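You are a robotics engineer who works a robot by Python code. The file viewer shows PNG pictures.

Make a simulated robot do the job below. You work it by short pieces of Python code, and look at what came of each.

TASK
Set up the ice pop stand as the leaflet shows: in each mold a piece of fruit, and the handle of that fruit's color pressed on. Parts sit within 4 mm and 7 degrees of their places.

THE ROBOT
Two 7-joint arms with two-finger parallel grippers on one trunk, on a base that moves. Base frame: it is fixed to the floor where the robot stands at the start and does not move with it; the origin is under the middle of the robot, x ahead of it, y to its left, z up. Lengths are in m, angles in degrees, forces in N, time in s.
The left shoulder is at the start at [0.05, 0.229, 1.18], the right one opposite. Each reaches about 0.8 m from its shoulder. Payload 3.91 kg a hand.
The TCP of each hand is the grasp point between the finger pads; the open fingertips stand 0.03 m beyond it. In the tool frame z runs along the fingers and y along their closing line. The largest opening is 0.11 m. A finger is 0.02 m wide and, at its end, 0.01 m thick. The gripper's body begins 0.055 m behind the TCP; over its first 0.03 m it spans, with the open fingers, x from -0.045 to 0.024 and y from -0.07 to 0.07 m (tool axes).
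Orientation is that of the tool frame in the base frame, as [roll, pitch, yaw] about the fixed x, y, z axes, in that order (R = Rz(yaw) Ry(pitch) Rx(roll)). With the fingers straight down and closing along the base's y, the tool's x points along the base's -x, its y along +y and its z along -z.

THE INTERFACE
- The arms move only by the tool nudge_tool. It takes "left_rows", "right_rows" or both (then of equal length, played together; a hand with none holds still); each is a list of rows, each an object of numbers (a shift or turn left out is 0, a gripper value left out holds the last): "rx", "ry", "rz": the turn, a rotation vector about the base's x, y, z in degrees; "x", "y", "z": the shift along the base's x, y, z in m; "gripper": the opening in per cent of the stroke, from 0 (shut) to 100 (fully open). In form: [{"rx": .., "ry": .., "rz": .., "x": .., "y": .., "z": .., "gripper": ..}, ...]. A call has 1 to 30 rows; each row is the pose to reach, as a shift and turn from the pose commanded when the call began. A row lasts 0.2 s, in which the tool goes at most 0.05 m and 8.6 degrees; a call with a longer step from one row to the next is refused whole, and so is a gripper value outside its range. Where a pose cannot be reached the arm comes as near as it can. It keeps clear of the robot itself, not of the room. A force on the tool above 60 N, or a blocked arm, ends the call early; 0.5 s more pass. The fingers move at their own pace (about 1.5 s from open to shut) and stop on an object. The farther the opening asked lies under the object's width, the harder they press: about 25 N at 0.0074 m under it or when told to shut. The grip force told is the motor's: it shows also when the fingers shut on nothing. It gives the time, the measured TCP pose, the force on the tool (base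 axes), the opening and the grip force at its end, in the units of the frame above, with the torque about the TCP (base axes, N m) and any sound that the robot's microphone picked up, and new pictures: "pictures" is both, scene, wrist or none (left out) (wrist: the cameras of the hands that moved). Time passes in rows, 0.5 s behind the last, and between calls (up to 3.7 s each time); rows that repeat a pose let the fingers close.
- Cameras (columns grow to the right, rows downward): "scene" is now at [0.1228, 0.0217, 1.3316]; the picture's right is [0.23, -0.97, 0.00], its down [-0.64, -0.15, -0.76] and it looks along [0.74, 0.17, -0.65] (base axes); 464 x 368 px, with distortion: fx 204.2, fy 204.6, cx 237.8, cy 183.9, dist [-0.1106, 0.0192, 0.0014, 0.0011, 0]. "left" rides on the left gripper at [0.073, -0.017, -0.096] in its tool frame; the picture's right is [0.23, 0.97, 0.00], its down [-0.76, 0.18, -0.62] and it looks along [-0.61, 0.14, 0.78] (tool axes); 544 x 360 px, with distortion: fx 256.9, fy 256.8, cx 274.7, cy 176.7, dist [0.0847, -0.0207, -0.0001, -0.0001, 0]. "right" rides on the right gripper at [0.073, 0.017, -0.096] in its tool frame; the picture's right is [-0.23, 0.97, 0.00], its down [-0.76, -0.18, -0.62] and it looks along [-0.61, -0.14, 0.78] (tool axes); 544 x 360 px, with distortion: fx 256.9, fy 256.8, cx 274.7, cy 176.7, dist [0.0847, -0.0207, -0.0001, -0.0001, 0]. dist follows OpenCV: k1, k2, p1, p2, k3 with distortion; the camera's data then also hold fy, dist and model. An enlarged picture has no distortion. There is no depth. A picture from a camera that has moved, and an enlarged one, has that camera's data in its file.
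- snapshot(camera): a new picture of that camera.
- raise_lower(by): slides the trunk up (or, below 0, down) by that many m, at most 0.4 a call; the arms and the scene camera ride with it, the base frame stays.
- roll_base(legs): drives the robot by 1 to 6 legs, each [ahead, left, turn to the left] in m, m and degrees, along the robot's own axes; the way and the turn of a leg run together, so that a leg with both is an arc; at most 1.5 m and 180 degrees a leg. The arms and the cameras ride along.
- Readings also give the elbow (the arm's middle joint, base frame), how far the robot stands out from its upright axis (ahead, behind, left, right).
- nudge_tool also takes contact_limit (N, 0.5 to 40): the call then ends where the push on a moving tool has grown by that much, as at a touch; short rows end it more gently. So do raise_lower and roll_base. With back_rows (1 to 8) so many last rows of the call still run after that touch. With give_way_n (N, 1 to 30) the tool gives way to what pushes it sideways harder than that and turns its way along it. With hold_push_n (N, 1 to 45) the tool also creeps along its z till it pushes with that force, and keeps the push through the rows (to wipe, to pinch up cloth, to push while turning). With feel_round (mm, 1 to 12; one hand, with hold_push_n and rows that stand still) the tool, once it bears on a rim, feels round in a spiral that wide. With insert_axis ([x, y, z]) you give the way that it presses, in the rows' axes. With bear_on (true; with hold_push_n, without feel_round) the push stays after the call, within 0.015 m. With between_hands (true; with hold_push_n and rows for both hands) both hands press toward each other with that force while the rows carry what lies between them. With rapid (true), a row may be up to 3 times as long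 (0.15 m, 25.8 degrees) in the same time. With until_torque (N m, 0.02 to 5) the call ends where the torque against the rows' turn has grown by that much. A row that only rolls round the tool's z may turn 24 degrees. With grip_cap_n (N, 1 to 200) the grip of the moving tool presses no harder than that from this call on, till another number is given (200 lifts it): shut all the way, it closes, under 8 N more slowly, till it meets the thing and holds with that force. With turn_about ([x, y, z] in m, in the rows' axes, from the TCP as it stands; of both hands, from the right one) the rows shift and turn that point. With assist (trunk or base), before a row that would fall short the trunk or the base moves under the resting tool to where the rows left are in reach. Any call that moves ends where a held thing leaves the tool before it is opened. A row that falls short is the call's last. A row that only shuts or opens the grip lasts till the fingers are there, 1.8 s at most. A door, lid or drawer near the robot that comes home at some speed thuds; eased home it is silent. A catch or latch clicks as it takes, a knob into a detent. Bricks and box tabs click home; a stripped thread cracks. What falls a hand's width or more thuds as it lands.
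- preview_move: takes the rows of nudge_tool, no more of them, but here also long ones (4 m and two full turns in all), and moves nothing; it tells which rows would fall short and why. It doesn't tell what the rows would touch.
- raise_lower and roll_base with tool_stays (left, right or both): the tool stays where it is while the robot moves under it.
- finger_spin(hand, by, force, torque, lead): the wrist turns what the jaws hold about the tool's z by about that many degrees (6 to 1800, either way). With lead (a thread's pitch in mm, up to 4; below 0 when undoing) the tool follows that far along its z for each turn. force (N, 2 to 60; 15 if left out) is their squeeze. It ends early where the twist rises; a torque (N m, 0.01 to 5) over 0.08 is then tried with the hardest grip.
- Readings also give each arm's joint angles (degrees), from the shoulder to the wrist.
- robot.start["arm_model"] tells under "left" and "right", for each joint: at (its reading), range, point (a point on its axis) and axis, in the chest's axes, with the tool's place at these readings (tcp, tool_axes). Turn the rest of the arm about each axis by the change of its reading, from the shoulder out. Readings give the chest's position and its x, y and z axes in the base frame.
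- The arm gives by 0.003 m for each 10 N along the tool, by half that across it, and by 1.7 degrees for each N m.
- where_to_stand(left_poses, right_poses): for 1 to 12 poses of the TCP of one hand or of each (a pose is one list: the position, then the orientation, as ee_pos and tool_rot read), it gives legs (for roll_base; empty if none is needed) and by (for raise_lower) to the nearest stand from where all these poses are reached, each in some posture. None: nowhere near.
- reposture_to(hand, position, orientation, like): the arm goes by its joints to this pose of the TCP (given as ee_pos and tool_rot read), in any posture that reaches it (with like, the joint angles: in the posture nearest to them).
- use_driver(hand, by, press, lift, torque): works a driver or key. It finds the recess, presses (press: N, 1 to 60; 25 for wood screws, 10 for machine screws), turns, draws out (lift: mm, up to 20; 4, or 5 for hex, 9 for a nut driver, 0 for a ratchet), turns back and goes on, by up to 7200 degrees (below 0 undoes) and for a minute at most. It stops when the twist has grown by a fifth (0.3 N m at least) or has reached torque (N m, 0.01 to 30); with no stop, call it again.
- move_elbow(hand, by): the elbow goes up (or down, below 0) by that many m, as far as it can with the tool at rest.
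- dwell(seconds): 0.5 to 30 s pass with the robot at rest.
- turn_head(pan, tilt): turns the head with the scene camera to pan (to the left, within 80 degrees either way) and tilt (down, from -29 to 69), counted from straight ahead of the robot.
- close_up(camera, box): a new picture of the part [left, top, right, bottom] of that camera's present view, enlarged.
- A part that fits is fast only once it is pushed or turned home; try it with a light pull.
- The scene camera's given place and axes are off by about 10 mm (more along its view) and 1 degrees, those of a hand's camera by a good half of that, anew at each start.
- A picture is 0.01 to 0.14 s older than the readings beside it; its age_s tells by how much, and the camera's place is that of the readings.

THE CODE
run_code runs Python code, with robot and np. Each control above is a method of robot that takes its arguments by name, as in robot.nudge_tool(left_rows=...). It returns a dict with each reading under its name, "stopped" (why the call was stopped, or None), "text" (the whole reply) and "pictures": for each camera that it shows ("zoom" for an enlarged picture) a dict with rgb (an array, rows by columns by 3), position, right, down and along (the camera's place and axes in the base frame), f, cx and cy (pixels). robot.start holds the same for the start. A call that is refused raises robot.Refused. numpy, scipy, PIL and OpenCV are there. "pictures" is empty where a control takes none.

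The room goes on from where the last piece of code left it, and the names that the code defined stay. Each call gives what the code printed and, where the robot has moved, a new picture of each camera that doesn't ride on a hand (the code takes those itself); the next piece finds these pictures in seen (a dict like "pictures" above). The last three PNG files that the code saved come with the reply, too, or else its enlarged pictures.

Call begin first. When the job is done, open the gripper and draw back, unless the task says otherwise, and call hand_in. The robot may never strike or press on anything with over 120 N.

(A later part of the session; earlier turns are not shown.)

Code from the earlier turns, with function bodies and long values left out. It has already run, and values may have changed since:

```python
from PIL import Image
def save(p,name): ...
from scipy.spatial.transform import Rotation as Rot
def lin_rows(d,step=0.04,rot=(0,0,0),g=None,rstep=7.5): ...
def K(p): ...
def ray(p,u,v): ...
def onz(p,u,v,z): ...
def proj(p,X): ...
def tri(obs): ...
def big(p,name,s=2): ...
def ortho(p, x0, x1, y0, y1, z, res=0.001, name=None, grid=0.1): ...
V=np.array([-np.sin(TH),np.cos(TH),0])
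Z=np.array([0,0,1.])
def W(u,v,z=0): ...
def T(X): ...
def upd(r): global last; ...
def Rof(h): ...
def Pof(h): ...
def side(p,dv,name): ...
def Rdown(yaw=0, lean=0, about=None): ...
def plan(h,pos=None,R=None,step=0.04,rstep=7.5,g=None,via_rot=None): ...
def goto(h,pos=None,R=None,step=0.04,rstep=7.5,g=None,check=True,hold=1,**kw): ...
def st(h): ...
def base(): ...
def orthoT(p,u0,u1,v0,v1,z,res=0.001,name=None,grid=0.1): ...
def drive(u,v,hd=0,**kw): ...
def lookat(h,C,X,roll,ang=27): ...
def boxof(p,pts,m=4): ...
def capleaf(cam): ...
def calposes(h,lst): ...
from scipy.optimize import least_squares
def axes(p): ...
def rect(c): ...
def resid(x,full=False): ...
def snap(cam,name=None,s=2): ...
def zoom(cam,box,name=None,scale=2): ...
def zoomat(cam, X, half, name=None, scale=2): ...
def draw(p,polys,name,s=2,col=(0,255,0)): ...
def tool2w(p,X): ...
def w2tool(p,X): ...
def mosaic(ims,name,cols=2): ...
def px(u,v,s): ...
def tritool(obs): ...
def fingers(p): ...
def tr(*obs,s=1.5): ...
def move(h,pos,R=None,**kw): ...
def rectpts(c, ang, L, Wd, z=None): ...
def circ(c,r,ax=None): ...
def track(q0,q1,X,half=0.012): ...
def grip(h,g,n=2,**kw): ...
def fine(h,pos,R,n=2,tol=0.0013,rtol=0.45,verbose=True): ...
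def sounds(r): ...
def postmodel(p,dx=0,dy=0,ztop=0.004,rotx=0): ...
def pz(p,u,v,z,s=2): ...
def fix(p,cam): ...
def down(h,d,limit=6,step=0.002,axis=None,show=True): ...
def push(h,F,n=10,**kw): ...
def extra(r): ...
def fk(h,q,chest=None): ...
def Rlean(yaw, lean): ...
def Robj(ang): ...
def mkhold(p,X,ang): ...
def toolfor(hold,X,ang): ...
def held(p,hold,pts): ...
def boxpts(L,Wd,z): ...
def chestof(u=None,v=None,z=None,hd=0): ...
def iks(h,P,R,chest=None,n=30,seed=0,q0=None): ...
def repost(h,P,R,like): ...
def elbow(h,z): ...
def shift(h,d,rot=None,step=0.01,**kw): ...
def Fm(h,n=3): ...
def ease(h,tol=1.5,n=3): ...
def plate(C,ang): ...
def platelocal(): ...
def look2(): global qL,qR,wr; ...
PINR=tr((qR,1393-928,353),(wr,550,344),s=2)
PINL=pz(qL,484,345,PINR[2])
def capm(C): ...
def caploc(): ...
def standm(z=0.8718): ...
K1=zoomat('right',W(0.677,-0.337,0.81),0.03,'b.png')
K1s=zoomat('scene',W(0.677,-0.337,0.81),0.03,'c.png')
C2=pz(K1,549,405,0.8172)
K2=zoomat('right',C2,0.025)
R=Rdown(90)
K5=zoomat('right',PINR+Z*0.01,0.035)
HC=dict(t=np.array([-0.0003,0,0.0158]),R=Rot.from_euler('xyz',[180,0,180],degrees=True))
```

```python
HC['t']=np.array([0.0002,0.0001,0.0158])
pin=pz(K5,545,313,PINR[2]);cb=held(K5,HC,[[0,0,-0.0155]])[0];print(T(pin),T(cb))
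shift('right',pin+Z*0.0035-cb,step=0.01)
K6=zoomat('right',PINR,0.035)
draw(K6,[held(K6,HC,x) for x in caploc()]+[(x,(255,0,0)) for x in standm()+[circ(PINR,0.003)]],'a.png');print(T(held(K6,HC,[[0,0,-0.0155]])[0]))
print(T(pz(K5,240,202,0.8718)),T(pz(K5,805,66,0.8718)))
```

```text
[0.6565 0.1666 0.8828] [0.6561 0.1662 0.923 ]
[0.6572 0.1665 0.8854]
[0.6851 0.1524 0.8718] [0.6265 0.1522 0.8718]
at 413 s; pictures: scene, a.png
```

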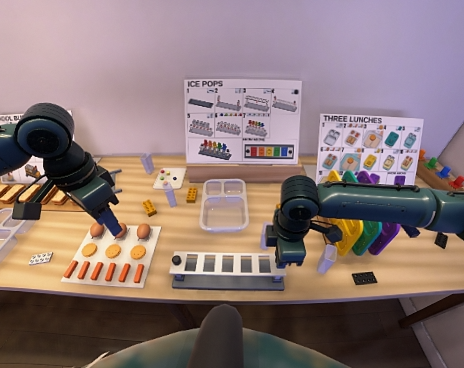

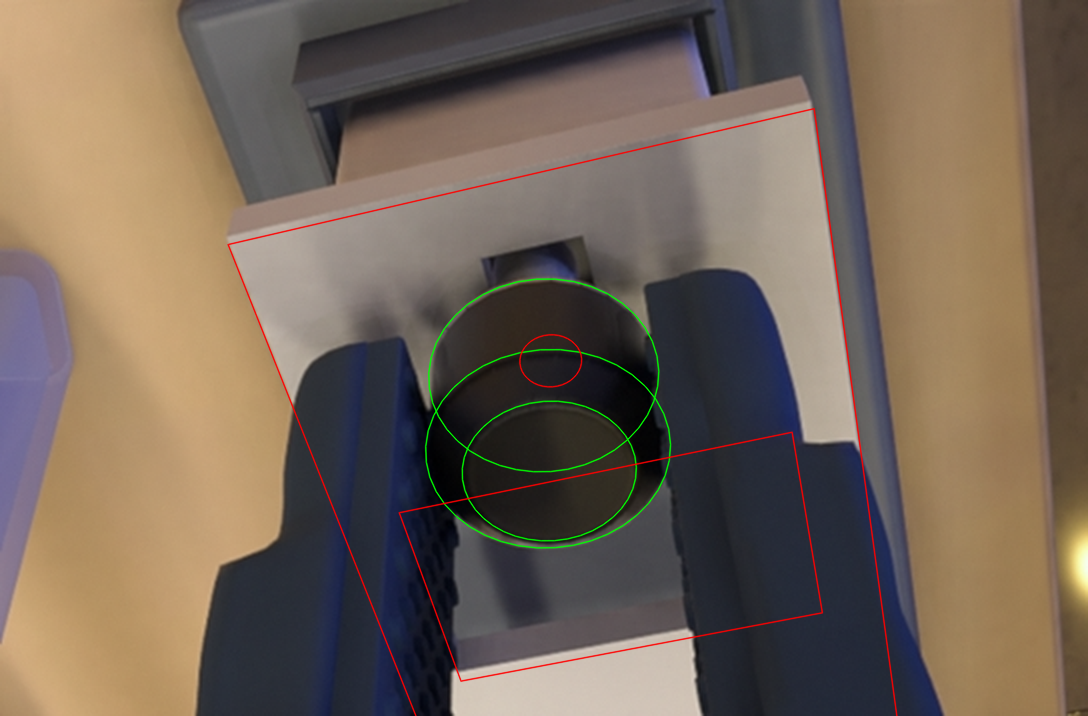

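```python
off=(pz(K6,226,237,0.8718)+pz(K6,812,101,0.8718)-pz(K5,240,202,0.8718)-pz(K5,805,66,0.8718))/2
d=pin+off-held(K6,HC,[[0,0,-0.0155]])[0];print(T(off),T(d));d[2]=0
if np.linalg.norm(d)>0.0008: shift('right',d*0.9)
r=down('right',0.018,6,step=0.0012)
K7=zoomat('right',PINR,0.035)
draw(K7,[held(K7,HC,x) for x in caploc()]+[(x,(255,0,0)) for x in standm()+[circ(PINR,0.003)]],'a.png');print(T(held(K7,HC,[[0,0,-0.0155]])[0]))
```

```text
[ 0.0007 -0.0008  0.    ] [-0.0001 -0.0007 -0.0026]
down: stopped in row 15 (right hand): the force on the tool changed by as much as was asked; the commanded pose now lies on the row's line, as far along as the tool got [0.6576 0.1663 0.9046] F [ 0.5 -1.6  0.4] M [-0.07  0.04  0.01] ['heard: snap']
[0.6555 0.1669 0.8726]
at 417 s; pictures: scene, a.png
```

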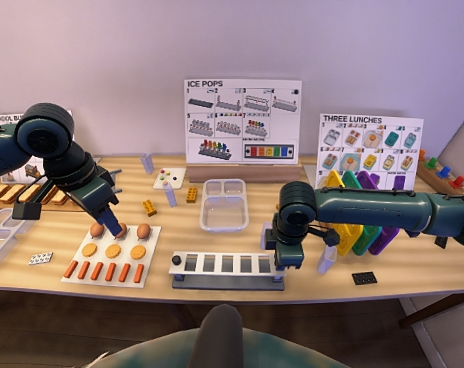

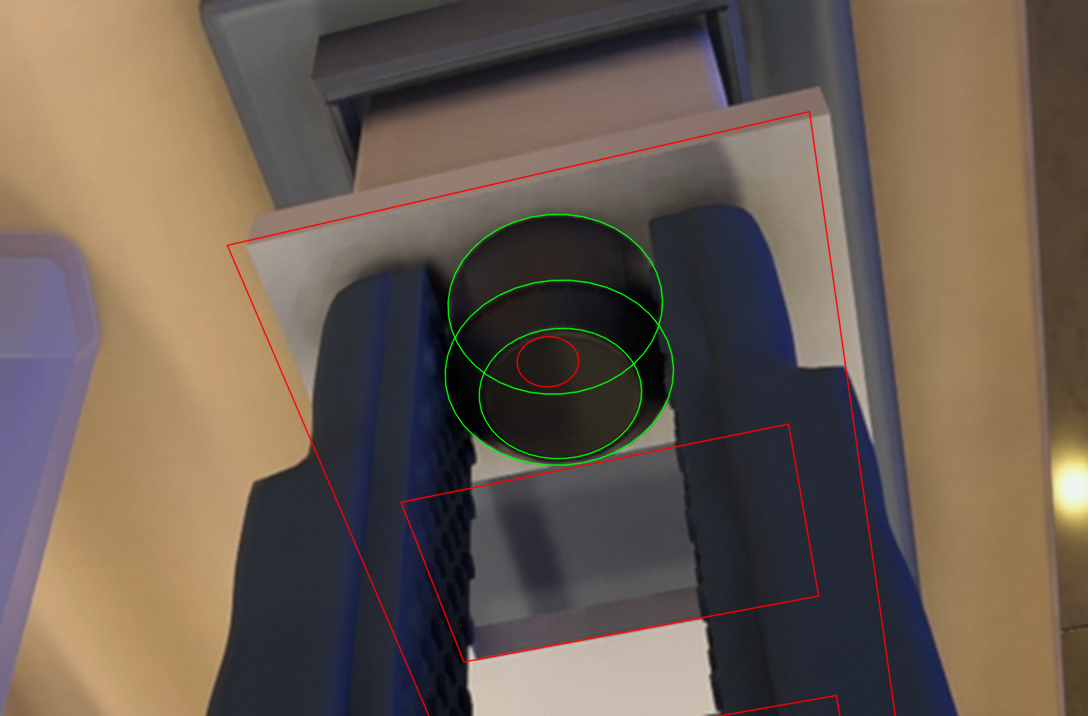

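```python
r=down('right',0.008,12,step=0.001)
grip('right',36)
goto('right',Pof('right')+Z*0.06,step=0.015)
grip('right',70)
goto('right',W(0.74,0.18,1.0),Rdown(75));st('right')
MB1=zoomat('right',W(0.755,0.195,0.86),0.05,'a.png')
goto('right',W(0.67,0.03,1.03),Rdown(0));st('right')
MC1=zoomat('right',W(0.675,0.03,0.86),0.05,'b.png')
MBs=zoomat('scene',W(0.755,0.195,0.85),0.04);MCs=zoomat('scene',W(0.675,0.03,0.85),0.04)
mosaic([draw(q,[],None,2) for q in(MBs,MCs)],'c.png')
```

```text
down: stopped in row 6 (right hand): the force on the tool changed by as much as was asked; the commanded pose now lies on the row's line, as far along as the tool got [0.6571 0.1674 0.9044] F [-0.  -1.9  1.5] M [-0.06 -0.   -0.02] []
gap 0.0398 gf 0.0 F [-0.1 -0.2  0.7]
gap 0.0767 gf 0.0 F [ 0.5 -0.2  0.3]
right uvz [0.741  0.1792 0.9981] z [-0.003 -0.005 -1.   ] y [-0.967  0.254  0.002] F [ 0.6 -0.2 -0.4] gap 0.0767 gf 0.1 q [79.9, 29.7, -82.2, 99.6, 81.8, -94.5, -5.8] elb [ 0.617 -0.093  1.17 ]
right uvz [0.6685 0.0309 1.0313] z [-0.003 -0.002 -1.   ] y [ 0.002  1.    -0.002] F [ 0.4 -0.6 -1.4] gap 0.0767 gf 0.1 q [79.1, 61.7, -76.3, 122.9, 87.9, -96.3, 60.9] elb [ 0.504 -0.22   1.191]
at 426 s; pictures: scene, a.png, b.png, c.png
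```

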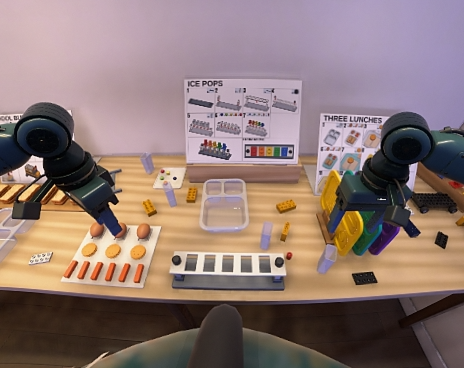

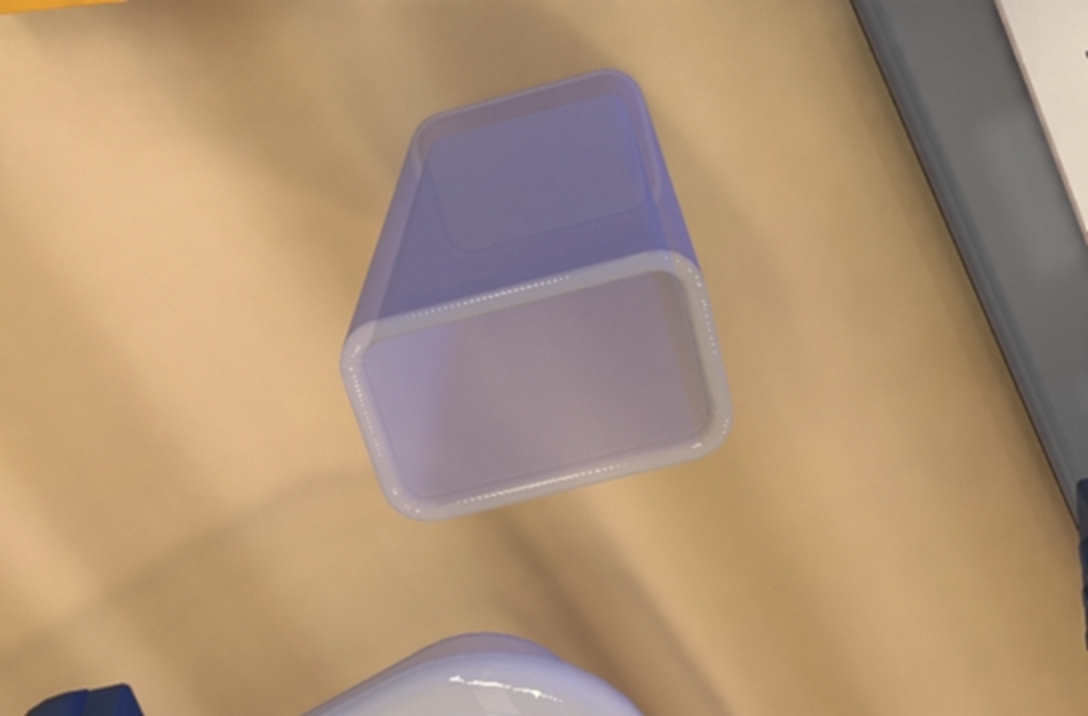

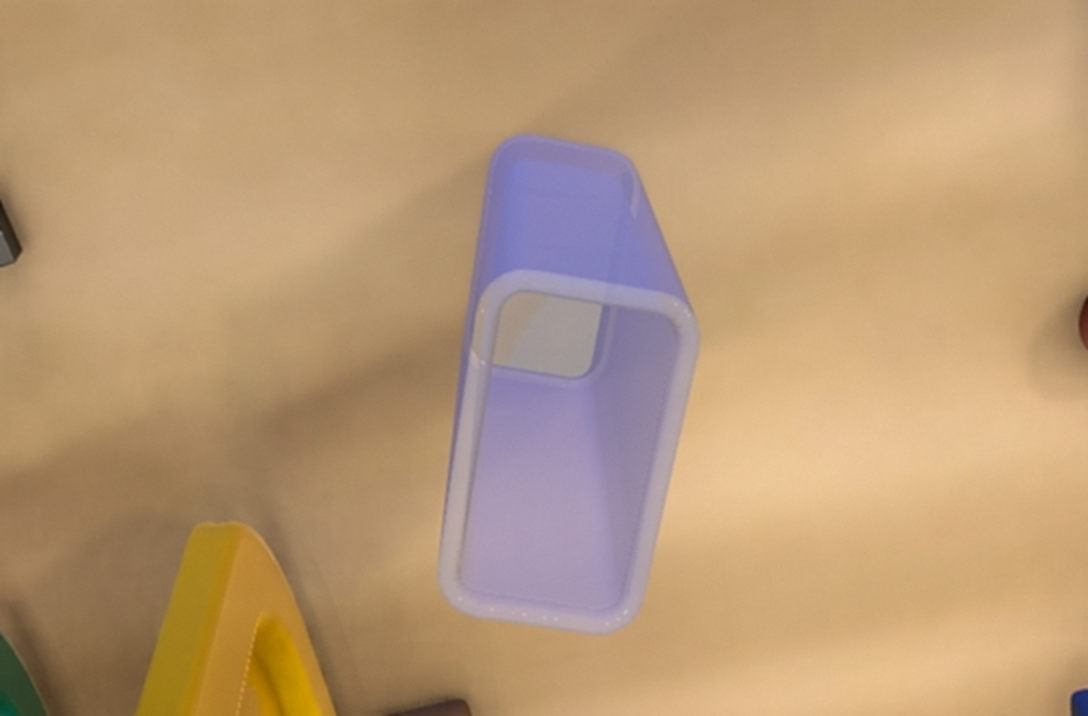

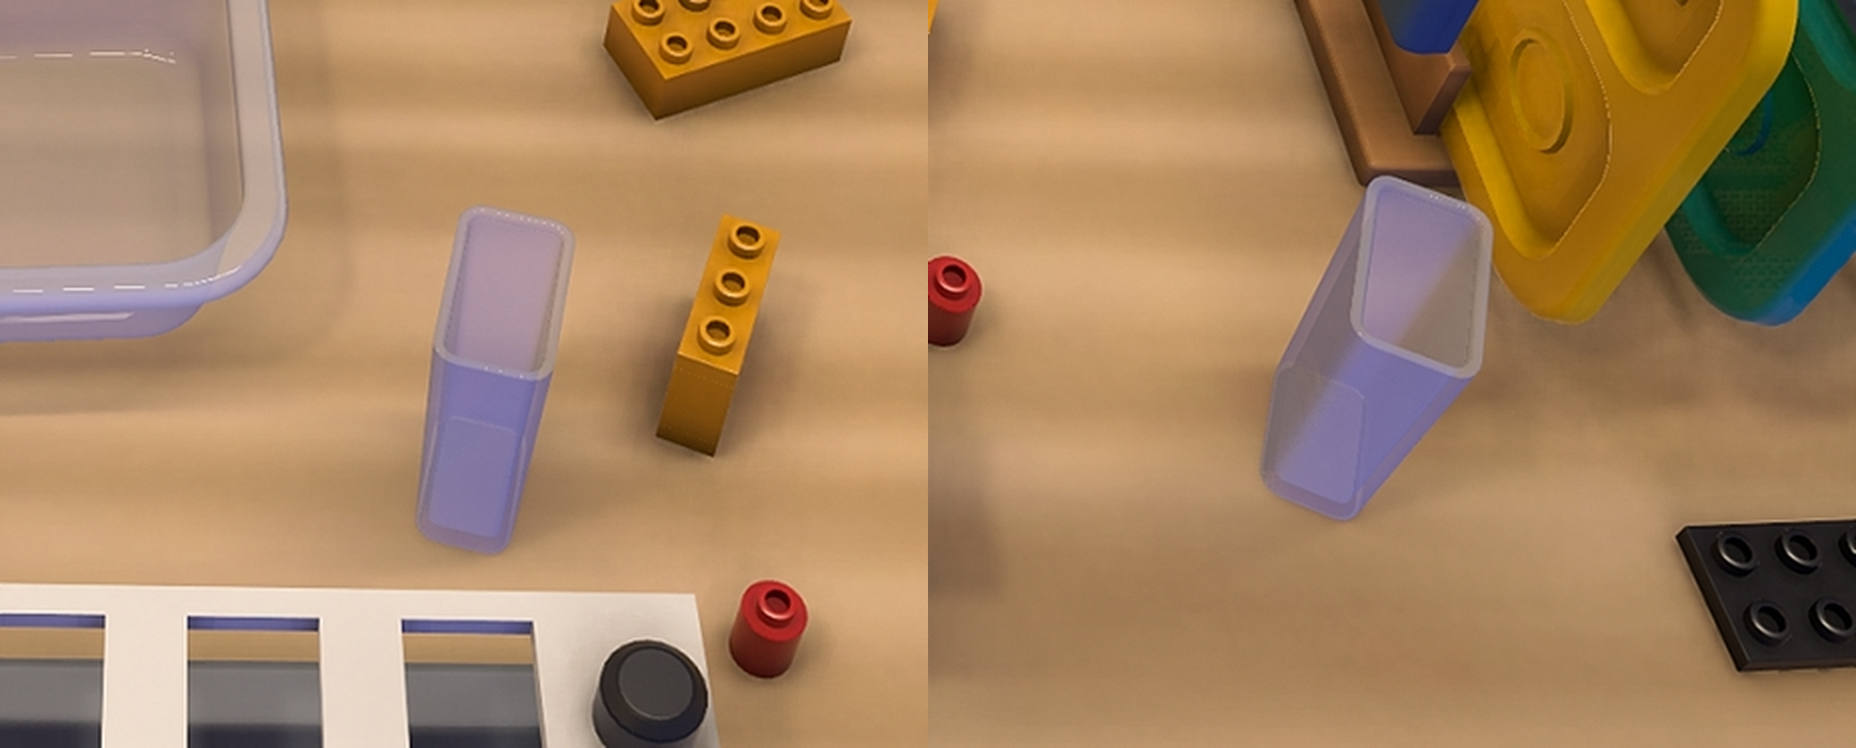

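```python
def rrect(L,Wd,r,z=0,n=6):
    pts=[]
    for k,(i,j) in enumerate(((1,1),(-1,1),(-1,-1),(1,-1))):
        for t in np.linspace(k*90,k*90+90,n): pts.append([i*(L/2-r)+r*np.cos(np.radians(t)),j*(Wd/2-r)+r*np.sin(np.radians(t)),z])
    return np.array(pts+pts[:1])
def sdrr(xy,L,Wd,r):
    q=np.abs(xy)-[L/2-r,Wd/2-r];return np.linalg.norm(np.maximum(q,0),axis=1)+np.minimum(q.max(1),0)-r
def fitrr(obs,c0,a0,L,Wd,r=0.005,free=('z','L'),s=2):
    rays=[[ray(p,*px(u,v,s)) for u,v in pts] for p,pts in obs];O=np.array([o for rr in rays for o,w in rr]);Dv=np.array([w for rr in rays for o,w in rr])
    def f(x):
        z=x[2] if 'z' in free else c0[2];X=O+Dv*((z-O[:,2])/Dv[:,2])[:,None]
        l=Robj(x[3]*100).inv().apply(X-np.r_[x[:2],z])[:,:2]
        return np.r_[sdrr(l,*(x[4:6] if 'L' in free else (L,Wd)),r)*1000,(x-x0)*1e-2]
    x0=np.r_[c0,a0/100,L,Wd];so=least_squares(f,x0,x_scale=0.001);x=so.x
    C=np.r_[x[:2],x[2] if 'z' in free else c0[2]];print('fit',T(C),'ang %.1f'%(x[3]*100),'L,W',(x[4:]*1000).round(1),'rms %.2f'%np.sqrt(np.mean(so.fun[:-6]**2)))
    return C,x[3]*100
def place(C,a,loc): return [np.array(C)+Robj(a).apply(x) for x in loc]
MB,aB=fitrr([(MB1,[(400,313),(500,287),(600,262),(709,300),(722,350),(733,410),(680,464),(560,490),(460,514),(375,470),(357,425),(342,380)]),(MBs,[(495,208),(550,220),(570,270),(558,345),(520,378),(470,368),(440,315),(452,245)])],W(0.755,0.195,0.885),-10,0.045,0.027)
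MC,aC=fitrr([(MC1,[(560,273),(640,288),(690,390),(650,570),(570,629),(490,617),(446,530),(467,360)]),(MCs,[(u-928,v) for u,v in[(1410,181),(1460,203),(1492,270),(1484,350),(1430,368),(1385,348),(1353,290),(1362,220)]])],W(0.675,0.03,0.885),-20,0.045,0.027)
def moldloc(): return [rrect(0.0455,0.0275,0.005),rrect(0.036,0.022,0.004,-0.082)]
mosaic([draw(q,place(C,a,moldloc()),None,1.5) for q,C,a in((MB1,MB,aB),(MC1,MC,aC),(MBs,MB,aB),(MCs,MC,aC))],'a.png')
```

```text
fit [0.7528 0.1882 0.8865] ang -13.6 L,W [45.9 27.9] rms 0.22
fit [0.6794 0.0303 0.8862] ang -23.1 L,W [45.8 28.2] rms 0.59
at 426 s; pictures: a.png
```

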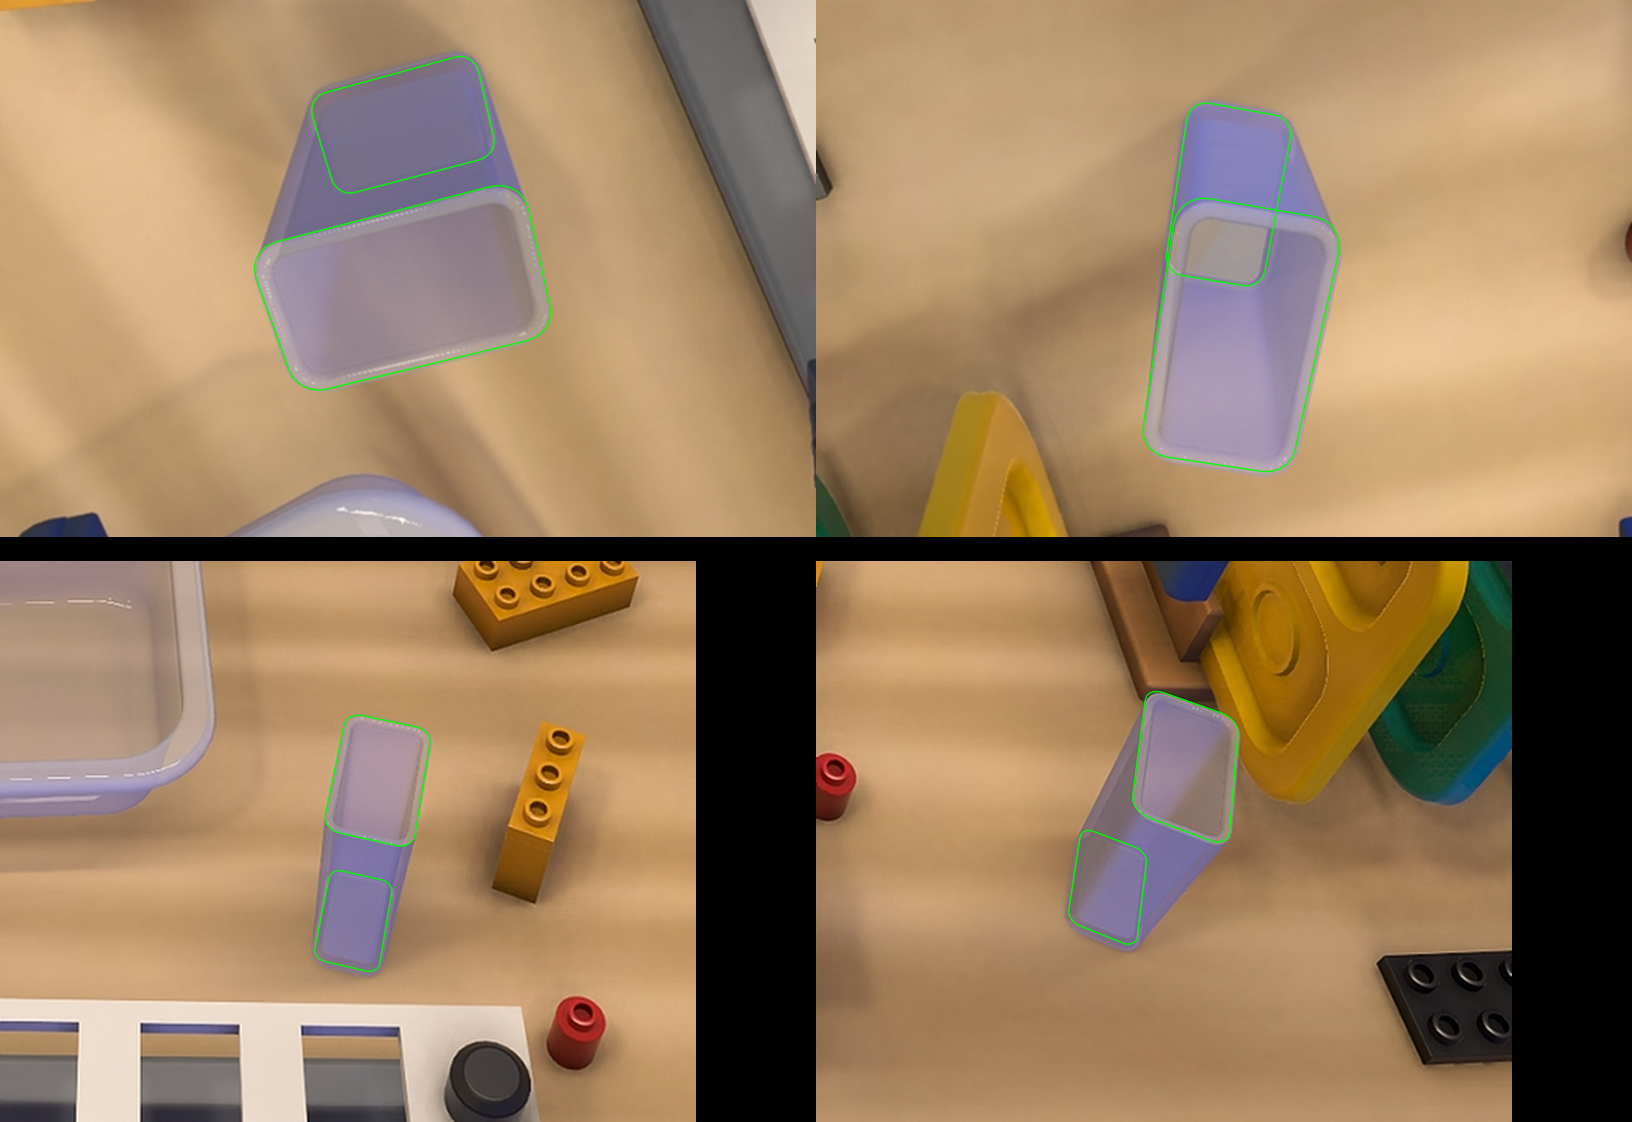

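```python
def moldloc(): return [rrect(0.046,0.028,0.005),rrect(0.037,0.0225,0.004,-0.084)]
SA=0.35  # stand's short axis
SCN=W(0.6553,0.2937,0.8718)
def hole(k): return SCN+Robj(SA).apply([0,-0.046*(k-3),0])   # k=1 left .. 5 right
def standm():
    out=[rectpts(SCN,SA,0.0585,0.283)]
    for k in range(1,6): out.append(rectpts(hole(k),SA,0.0445,0.0275))
    return out
R=Rlean(aC,25);zt=R.as_matrix()[:,2]
G=MC-Z*0.006-zt*0.017
grip('right',42)
move('right',G-zt*0.055,R);st('right')
q=zoomat('right',MC-Z*0.03,0.06);draw(q,place(MC,aC,moldloc())+fingers(q),'a.png');MC2=q
zoomat('scene',MC+Z*0.04,0.09,'b.png')
```

```text
gap 0.0461 gf 0.2 F [ 0.5 -0.6  0.1]
right uvz [0.6521 0.0422 0.9444] z [ 0.388 -0.165 -0.907] y [ 0.391  0.921 -0.   ] F [-0.5 -0.2 -0.4] gap 0.0461 gf 0.1 q [64.3, 59.8, -87.0, 137.8, 42.6, -91.9, 101.9] elb [ 0.5   -0.216  1.141]
at 429 s; pictures: scene, a.png, b.png
```

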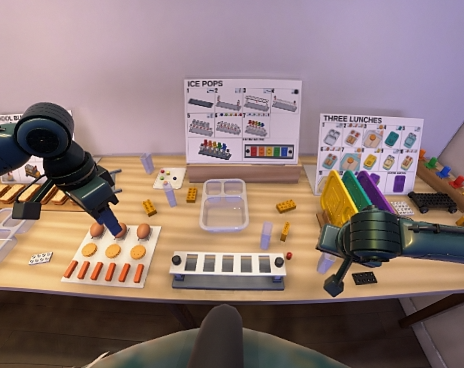

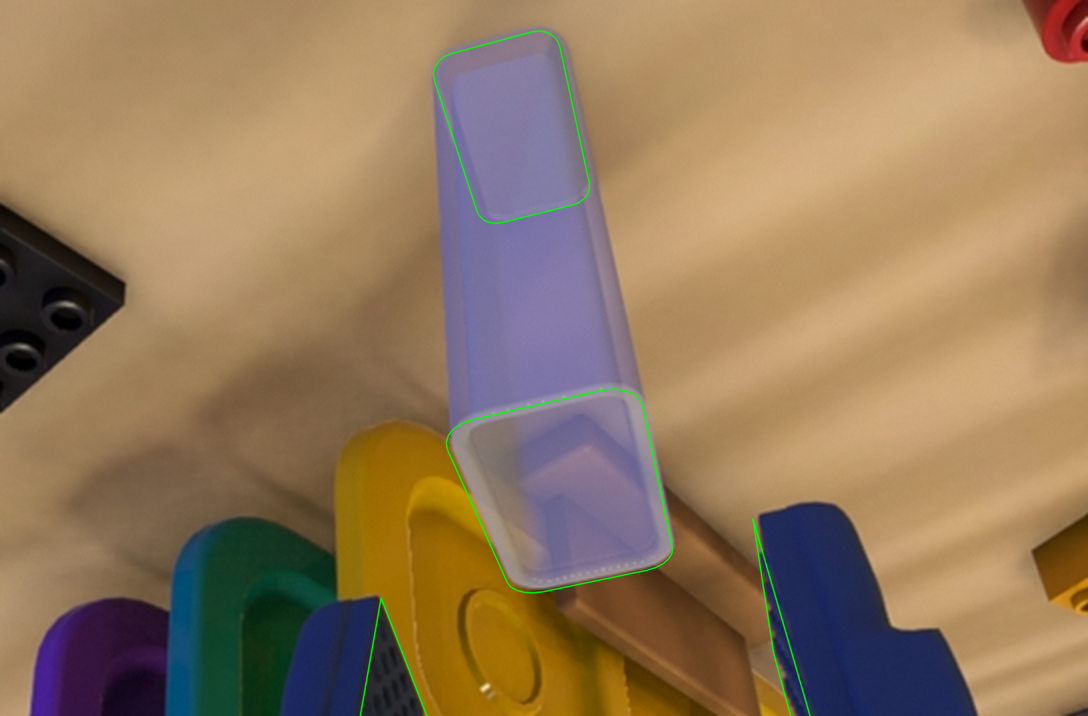

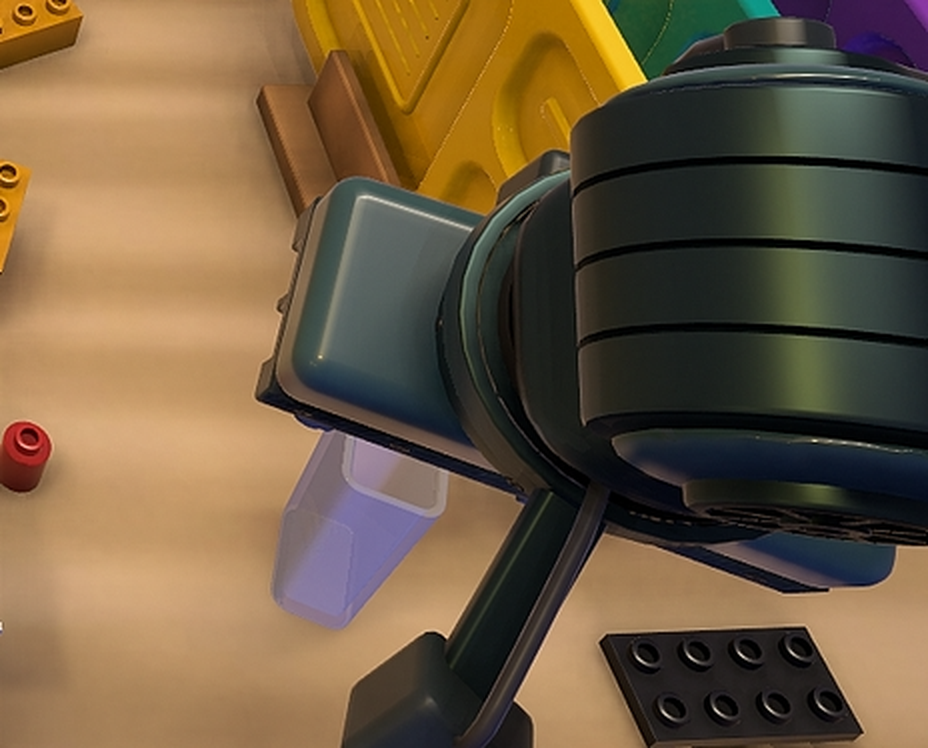

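```python
r=goto('right',G,R,step=0.012,contact_limit=3);st('right')
assert not r['stopped']
grip('right',0,3,grip_cap_n=18)
q=zoomat('right',MC-Z*0.03,0.06);HM=mkhold(q,MC,aC);print(HM['t']);im0=draw(q,place(MC,aC,moldloc())+fingers(q),None,1.5)
goto('right',Pof('right')+W(-0.015,0.01,0.04),step=0.015);goto('right',Pof('right')+W(0,0.03,0.08),step=0.03)
P,R=toolfor(HM,hole(4)+Z*(0.084+0.025),SA);goto('right',P+Z*0.02,R);move('right',P,R);st('right')
q=zoomat('right',hole(4)+Z*0.04,0.065)
mosaic([im0,draw(q,[held(q,HM,x) for x in moldloc()]+[(x,(255,0,0)) for x in standm()],None,1.5)],'a.png');MQ=q
zoomat('scene',hole(4)+Z*0.03,0.05,'b.png')
```

```text
right uvz [0.6713 0.0337 0.8948] z [ 0.396 -0.174 -0.902] y [ 0.388  0.922 -0.008] F [0.1 0.4 0.4] gap 0.0461 gf 0.0 q [60.5, 58.5, -91.0, 129.4, 35.7, -84.3, 100.2] elb [ 0.497 -0.21   1.13 ]
gap 0.0271 gf 14.6 F [ 1.4 -0.2  1.1]
[-0.0029 -0.0011  0.0134]
err [ 0.0011 -0.0017 -0.0035]
right uvz [0.6468 0.2477 0.9922] z [ 0.434 -0.001 -0.901] y [-0.011  1.    -0.006] F [-0.1 -0.7 -0.3] gap 0.0271 gf 14.8 q [77.7, 20.2, -90.4, 127.3, 53.1, -100.4, 103.5] elb [ 0.633 -0.044  1.152]
at 439 s; pictures: scene, a.png, b.png
```

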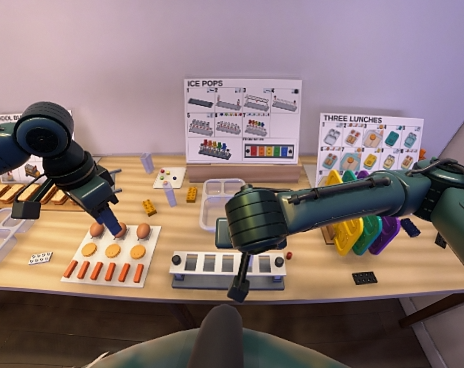

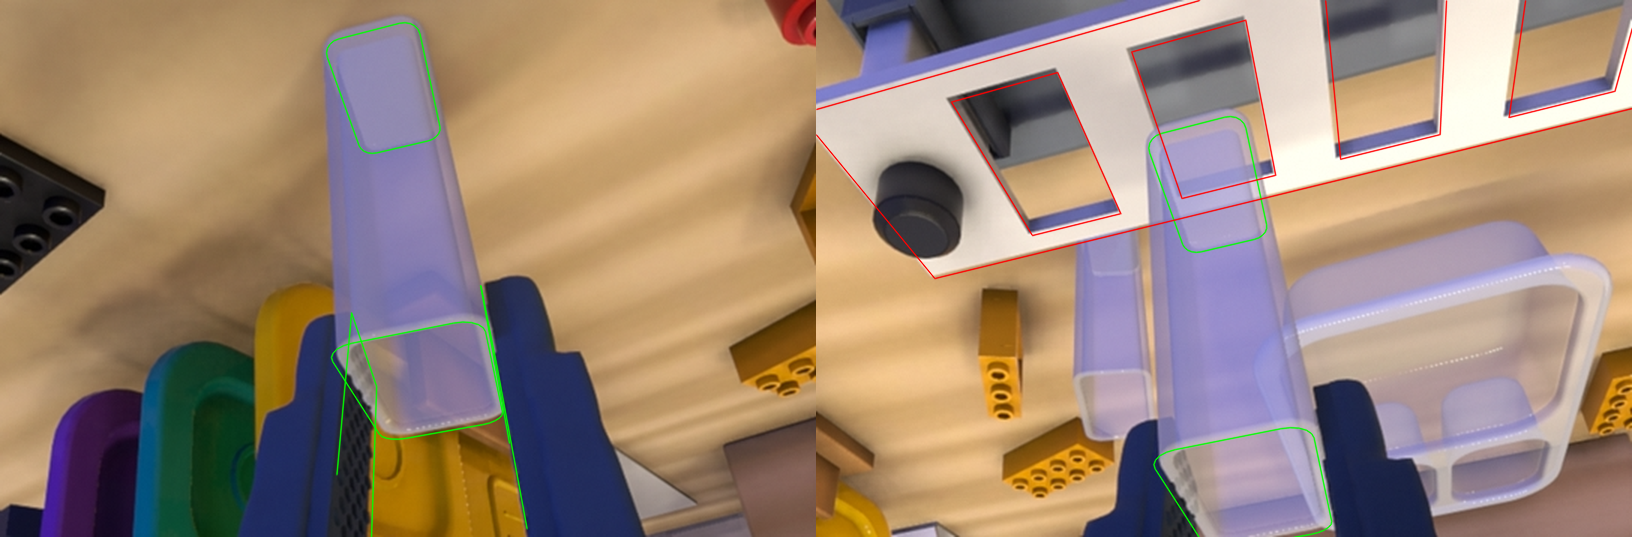

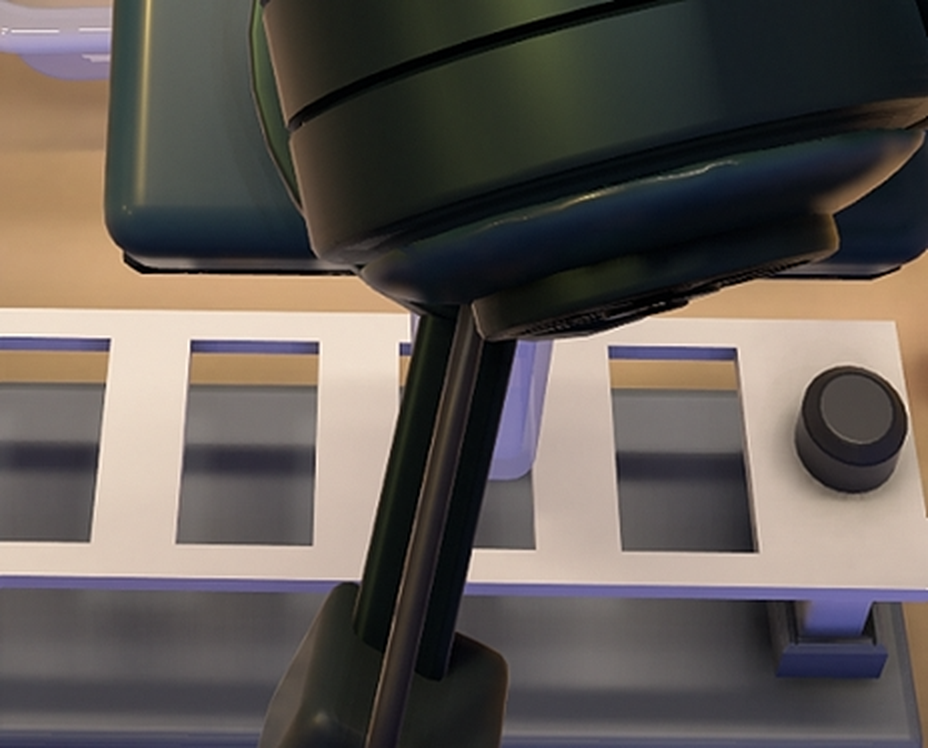

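```python
def moldloc(): return [rrect(0.046,0.028,0.005),rrect(0.0375,0.023,0.004,-0.085)]
def moldview(h,k,HM,half=0.06):
    q=zoomat(h,hole(k)+Z*0.015,half)
    return q,draw(q,[held(q,HM,x) for x in moldloc()]+[(x,(255,0,0)) for x in standm()],None,1.5)
bot=held(MQ,HM,[[0,0,-0.085]])[0];d=hole(4)-bot;print(T(d));d[2]=0
shift('right',d-Z*0.015)
r=down('right',0.03,3,step=0.004)
q,im1=moldview('right',4,HM);print(T(held(q,HM,[[0,0,-0.085],[0,0,0]])))
Image.fromarray(im1).save('a.png')
```

```text
[ 0.0004  0.002  -0.025 ]
down: None [0.6472 0.2501 0.948 ] F [ 0.4 -0.3 -0.1] M [-0.   -0.03  0.  ] []
[[0.6558 0.2495 0.8534]
 [0.6556 0.2497 0.9384]]
at 441 s; pictures: scene, a.png
```

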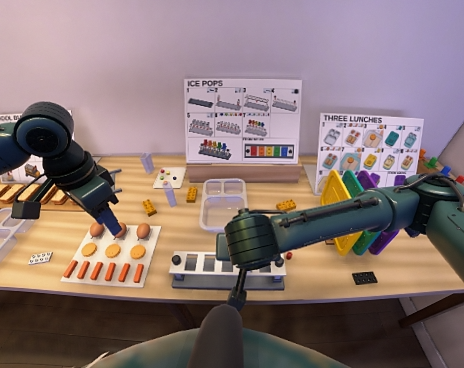

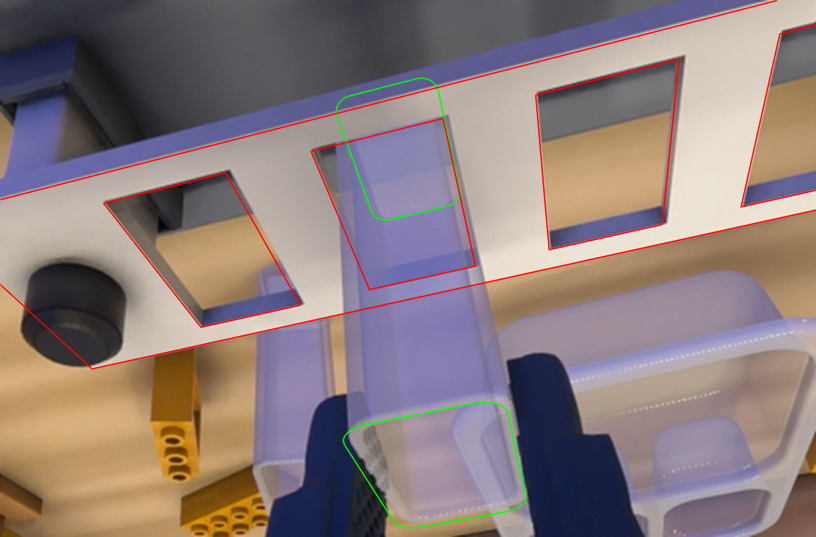

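```python
r=goto('right',Pof('right')+W(0,-0.002,-0.01),step=0.004,contact_limit=4)
r=down('right',0.035,5,step=0.003)
q,im1=moldview('right',4,HM);print(T(held(q,HM,[[0,0,-0.085],[0,0,0]])))
Image.fromarray(im1).save('a.png')
```

```text
down: stopped in row 11 (right hand): the force on the tool changed by as much as was asked; the commanded pose now lies on the row's line, as far along as the tool got [0.6454 0.247  0.9122] F [ 0.8 -0.7  0.7] M [ 0.03 -0.02  0.01] []
[[0.6557 0.2455 0.8154]
 [0.6554 0.2456 0.9004]]
at 445 s; pictures: scene, a.png
```

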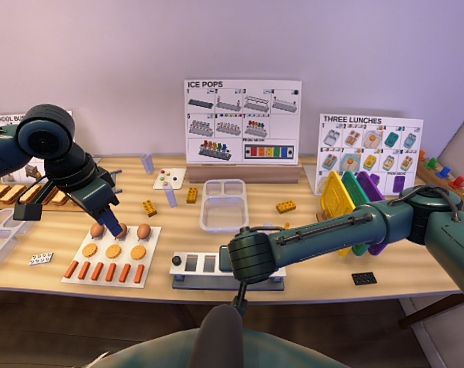

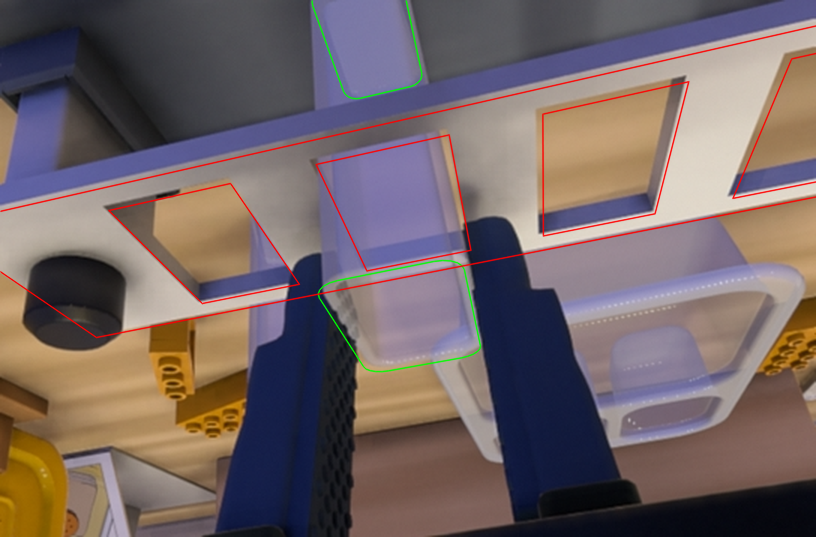

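```python
grip('right',36)
zt=Rof('right').as_matrix()[:,2]
goto('right',Pof('right')+Z*0.05-zt*0.01,step=0.015)
grip('right',58)
R=Rdown(aB+90)
goto('right',W(0.72,0.19,0.99),R);move('right',MB+Z*0.05,R);st('right')
q=zoomat('right',MB-Z*0.03,0.055);draw(q,place(MB,aB,moldloc())+fingers(q),'a.png')
zoomat('scene',hole(4),0.05,'b.png')
```

```text
gap 0.04 gf 0.0 F [-0.4 -0.2 -0.5]
gap 0.0639 gf 0.1 F [0.7 0.8 0.1]
right uvz [0.7539 0.1875 0.9382] z [-0.005  0.003 -1.   ] y [-0.973  0.232  0.005] F [0.9 0.5 0.1] gap 0.0639 gf 0.2 q [80.6, 27.0, -94.6, 93.4, 81.4, -81.7, -8.9] elb [ 0.626 -0.076  1.169]
at 453 s; pictures: scene, a.png, b.png
```

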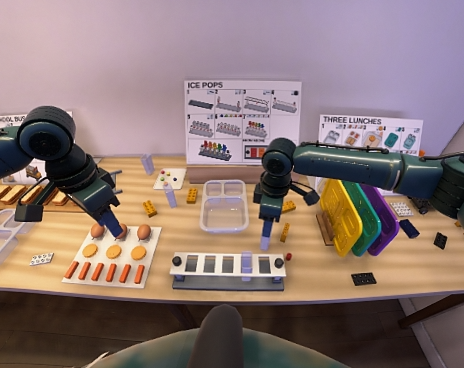

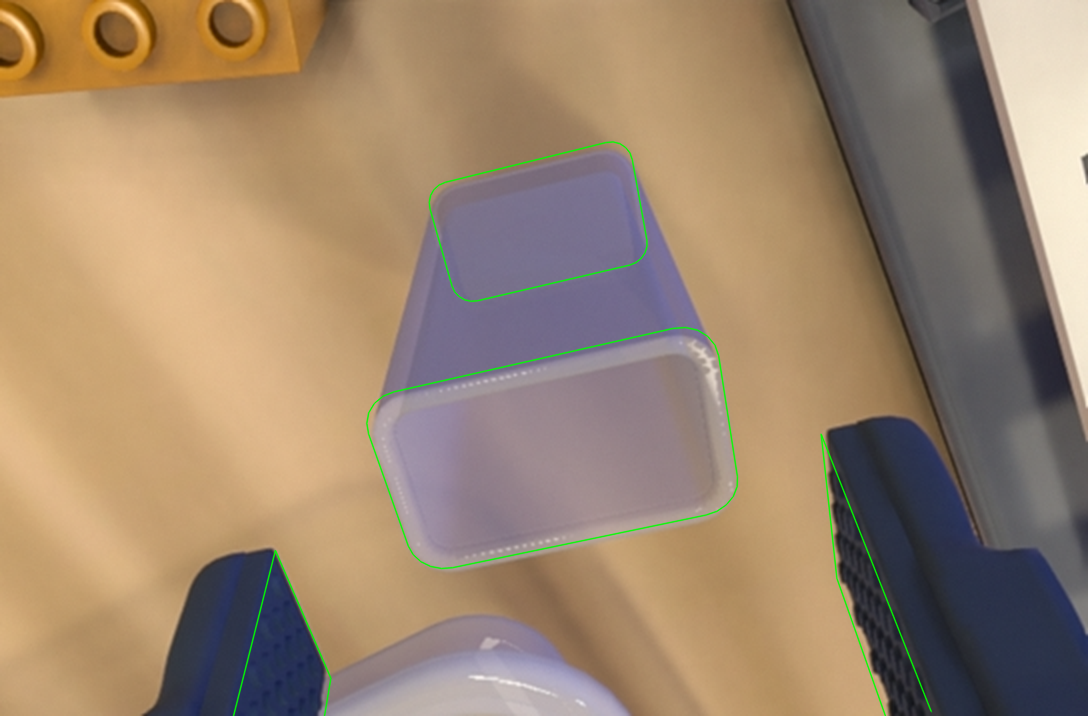

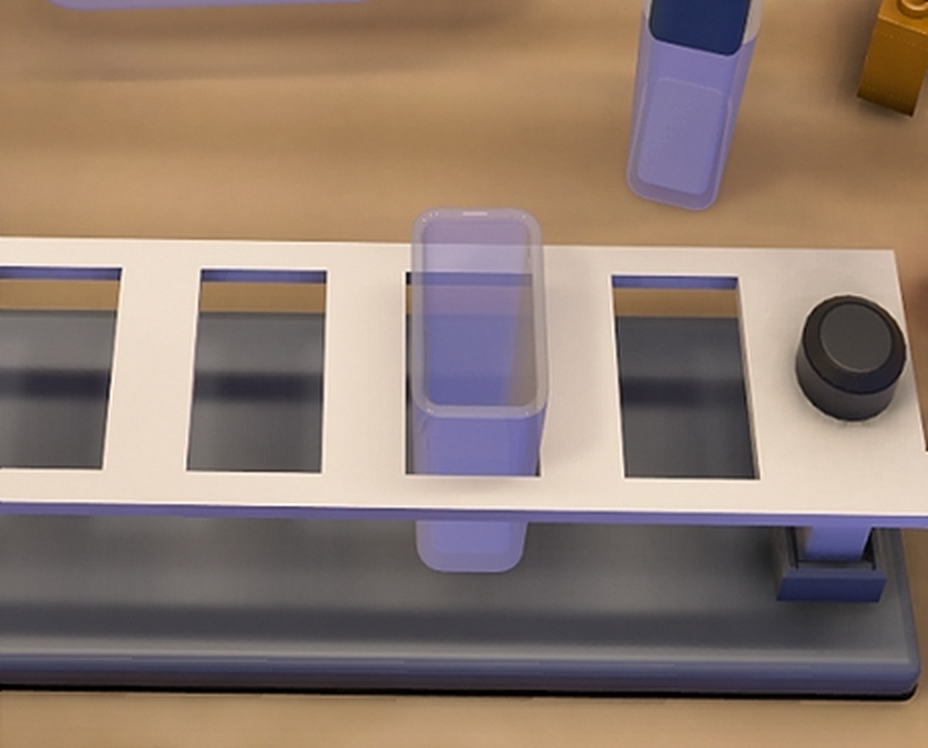

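```python
G=MB+Z*0.008+V*0.0005
r=goto('right',G,R,step=0.012,contact_limit=3);st('right')
assert not r['stopped']
grip('right',0,3,grip_cap_n=18)
q=zoomat('right',MB-Z*0.03,0.06);HM=mkhold(q,MB,aB);print(HM['t']);im0=draw(q,place(MB,aB,moldloc())+fingers(q),None,1.5)
goto('right',Pof('right')+W(0,0,0.11),step=0.025)
P,R=toolfor(HM,hole(5)+Z*(0.085+0.025),SA);goto('right',P+Z*0.01,R);move('right',P,R);st('right')
MQ=zoomat('right',hole(5)+Z*0.04,0.065)
mosaic([im0,draw(MQ,[held(MQ,HM,x) for x in moldloc()]+[(x,(255,0,0)) for x in standm()],None,1.5)],'a.png')
zoomat('scene',hole(5)+Z*0.03,0.05,'b.png')
```

```text
right uvz [0.7514 0.1887 0.8922] z [-0.005  0.003 -1.   ] y [-0.973  0.232  0.005] F [0.  0.8 0.9] gap 0.0639 gf 0.1 q [76.2, 26.1, -96.5, 91.1, 77.4, -77.8, -9.3] elb [ 0.621 -0.075  1.149]
gap 0.0452 gf 16.7 F [-0.9 -0.6 -0.8]
[ 0.0015 -0.0024  0.0065]
right uvz [0.6543 0.2033 0.9875] z [ 0.     0.005 -1.   ] y [-1. -0. -0.] F [ 0.1  0.3 -0.1] gap 0.0452 gf 16.2 q [85.2, 30.3, -93.0, 116.8, 84.1, -86.9, -2.9] elb [ 0.621 -0.095  1.194]
at 460 s; pictures: scene, a.png, b.png
```

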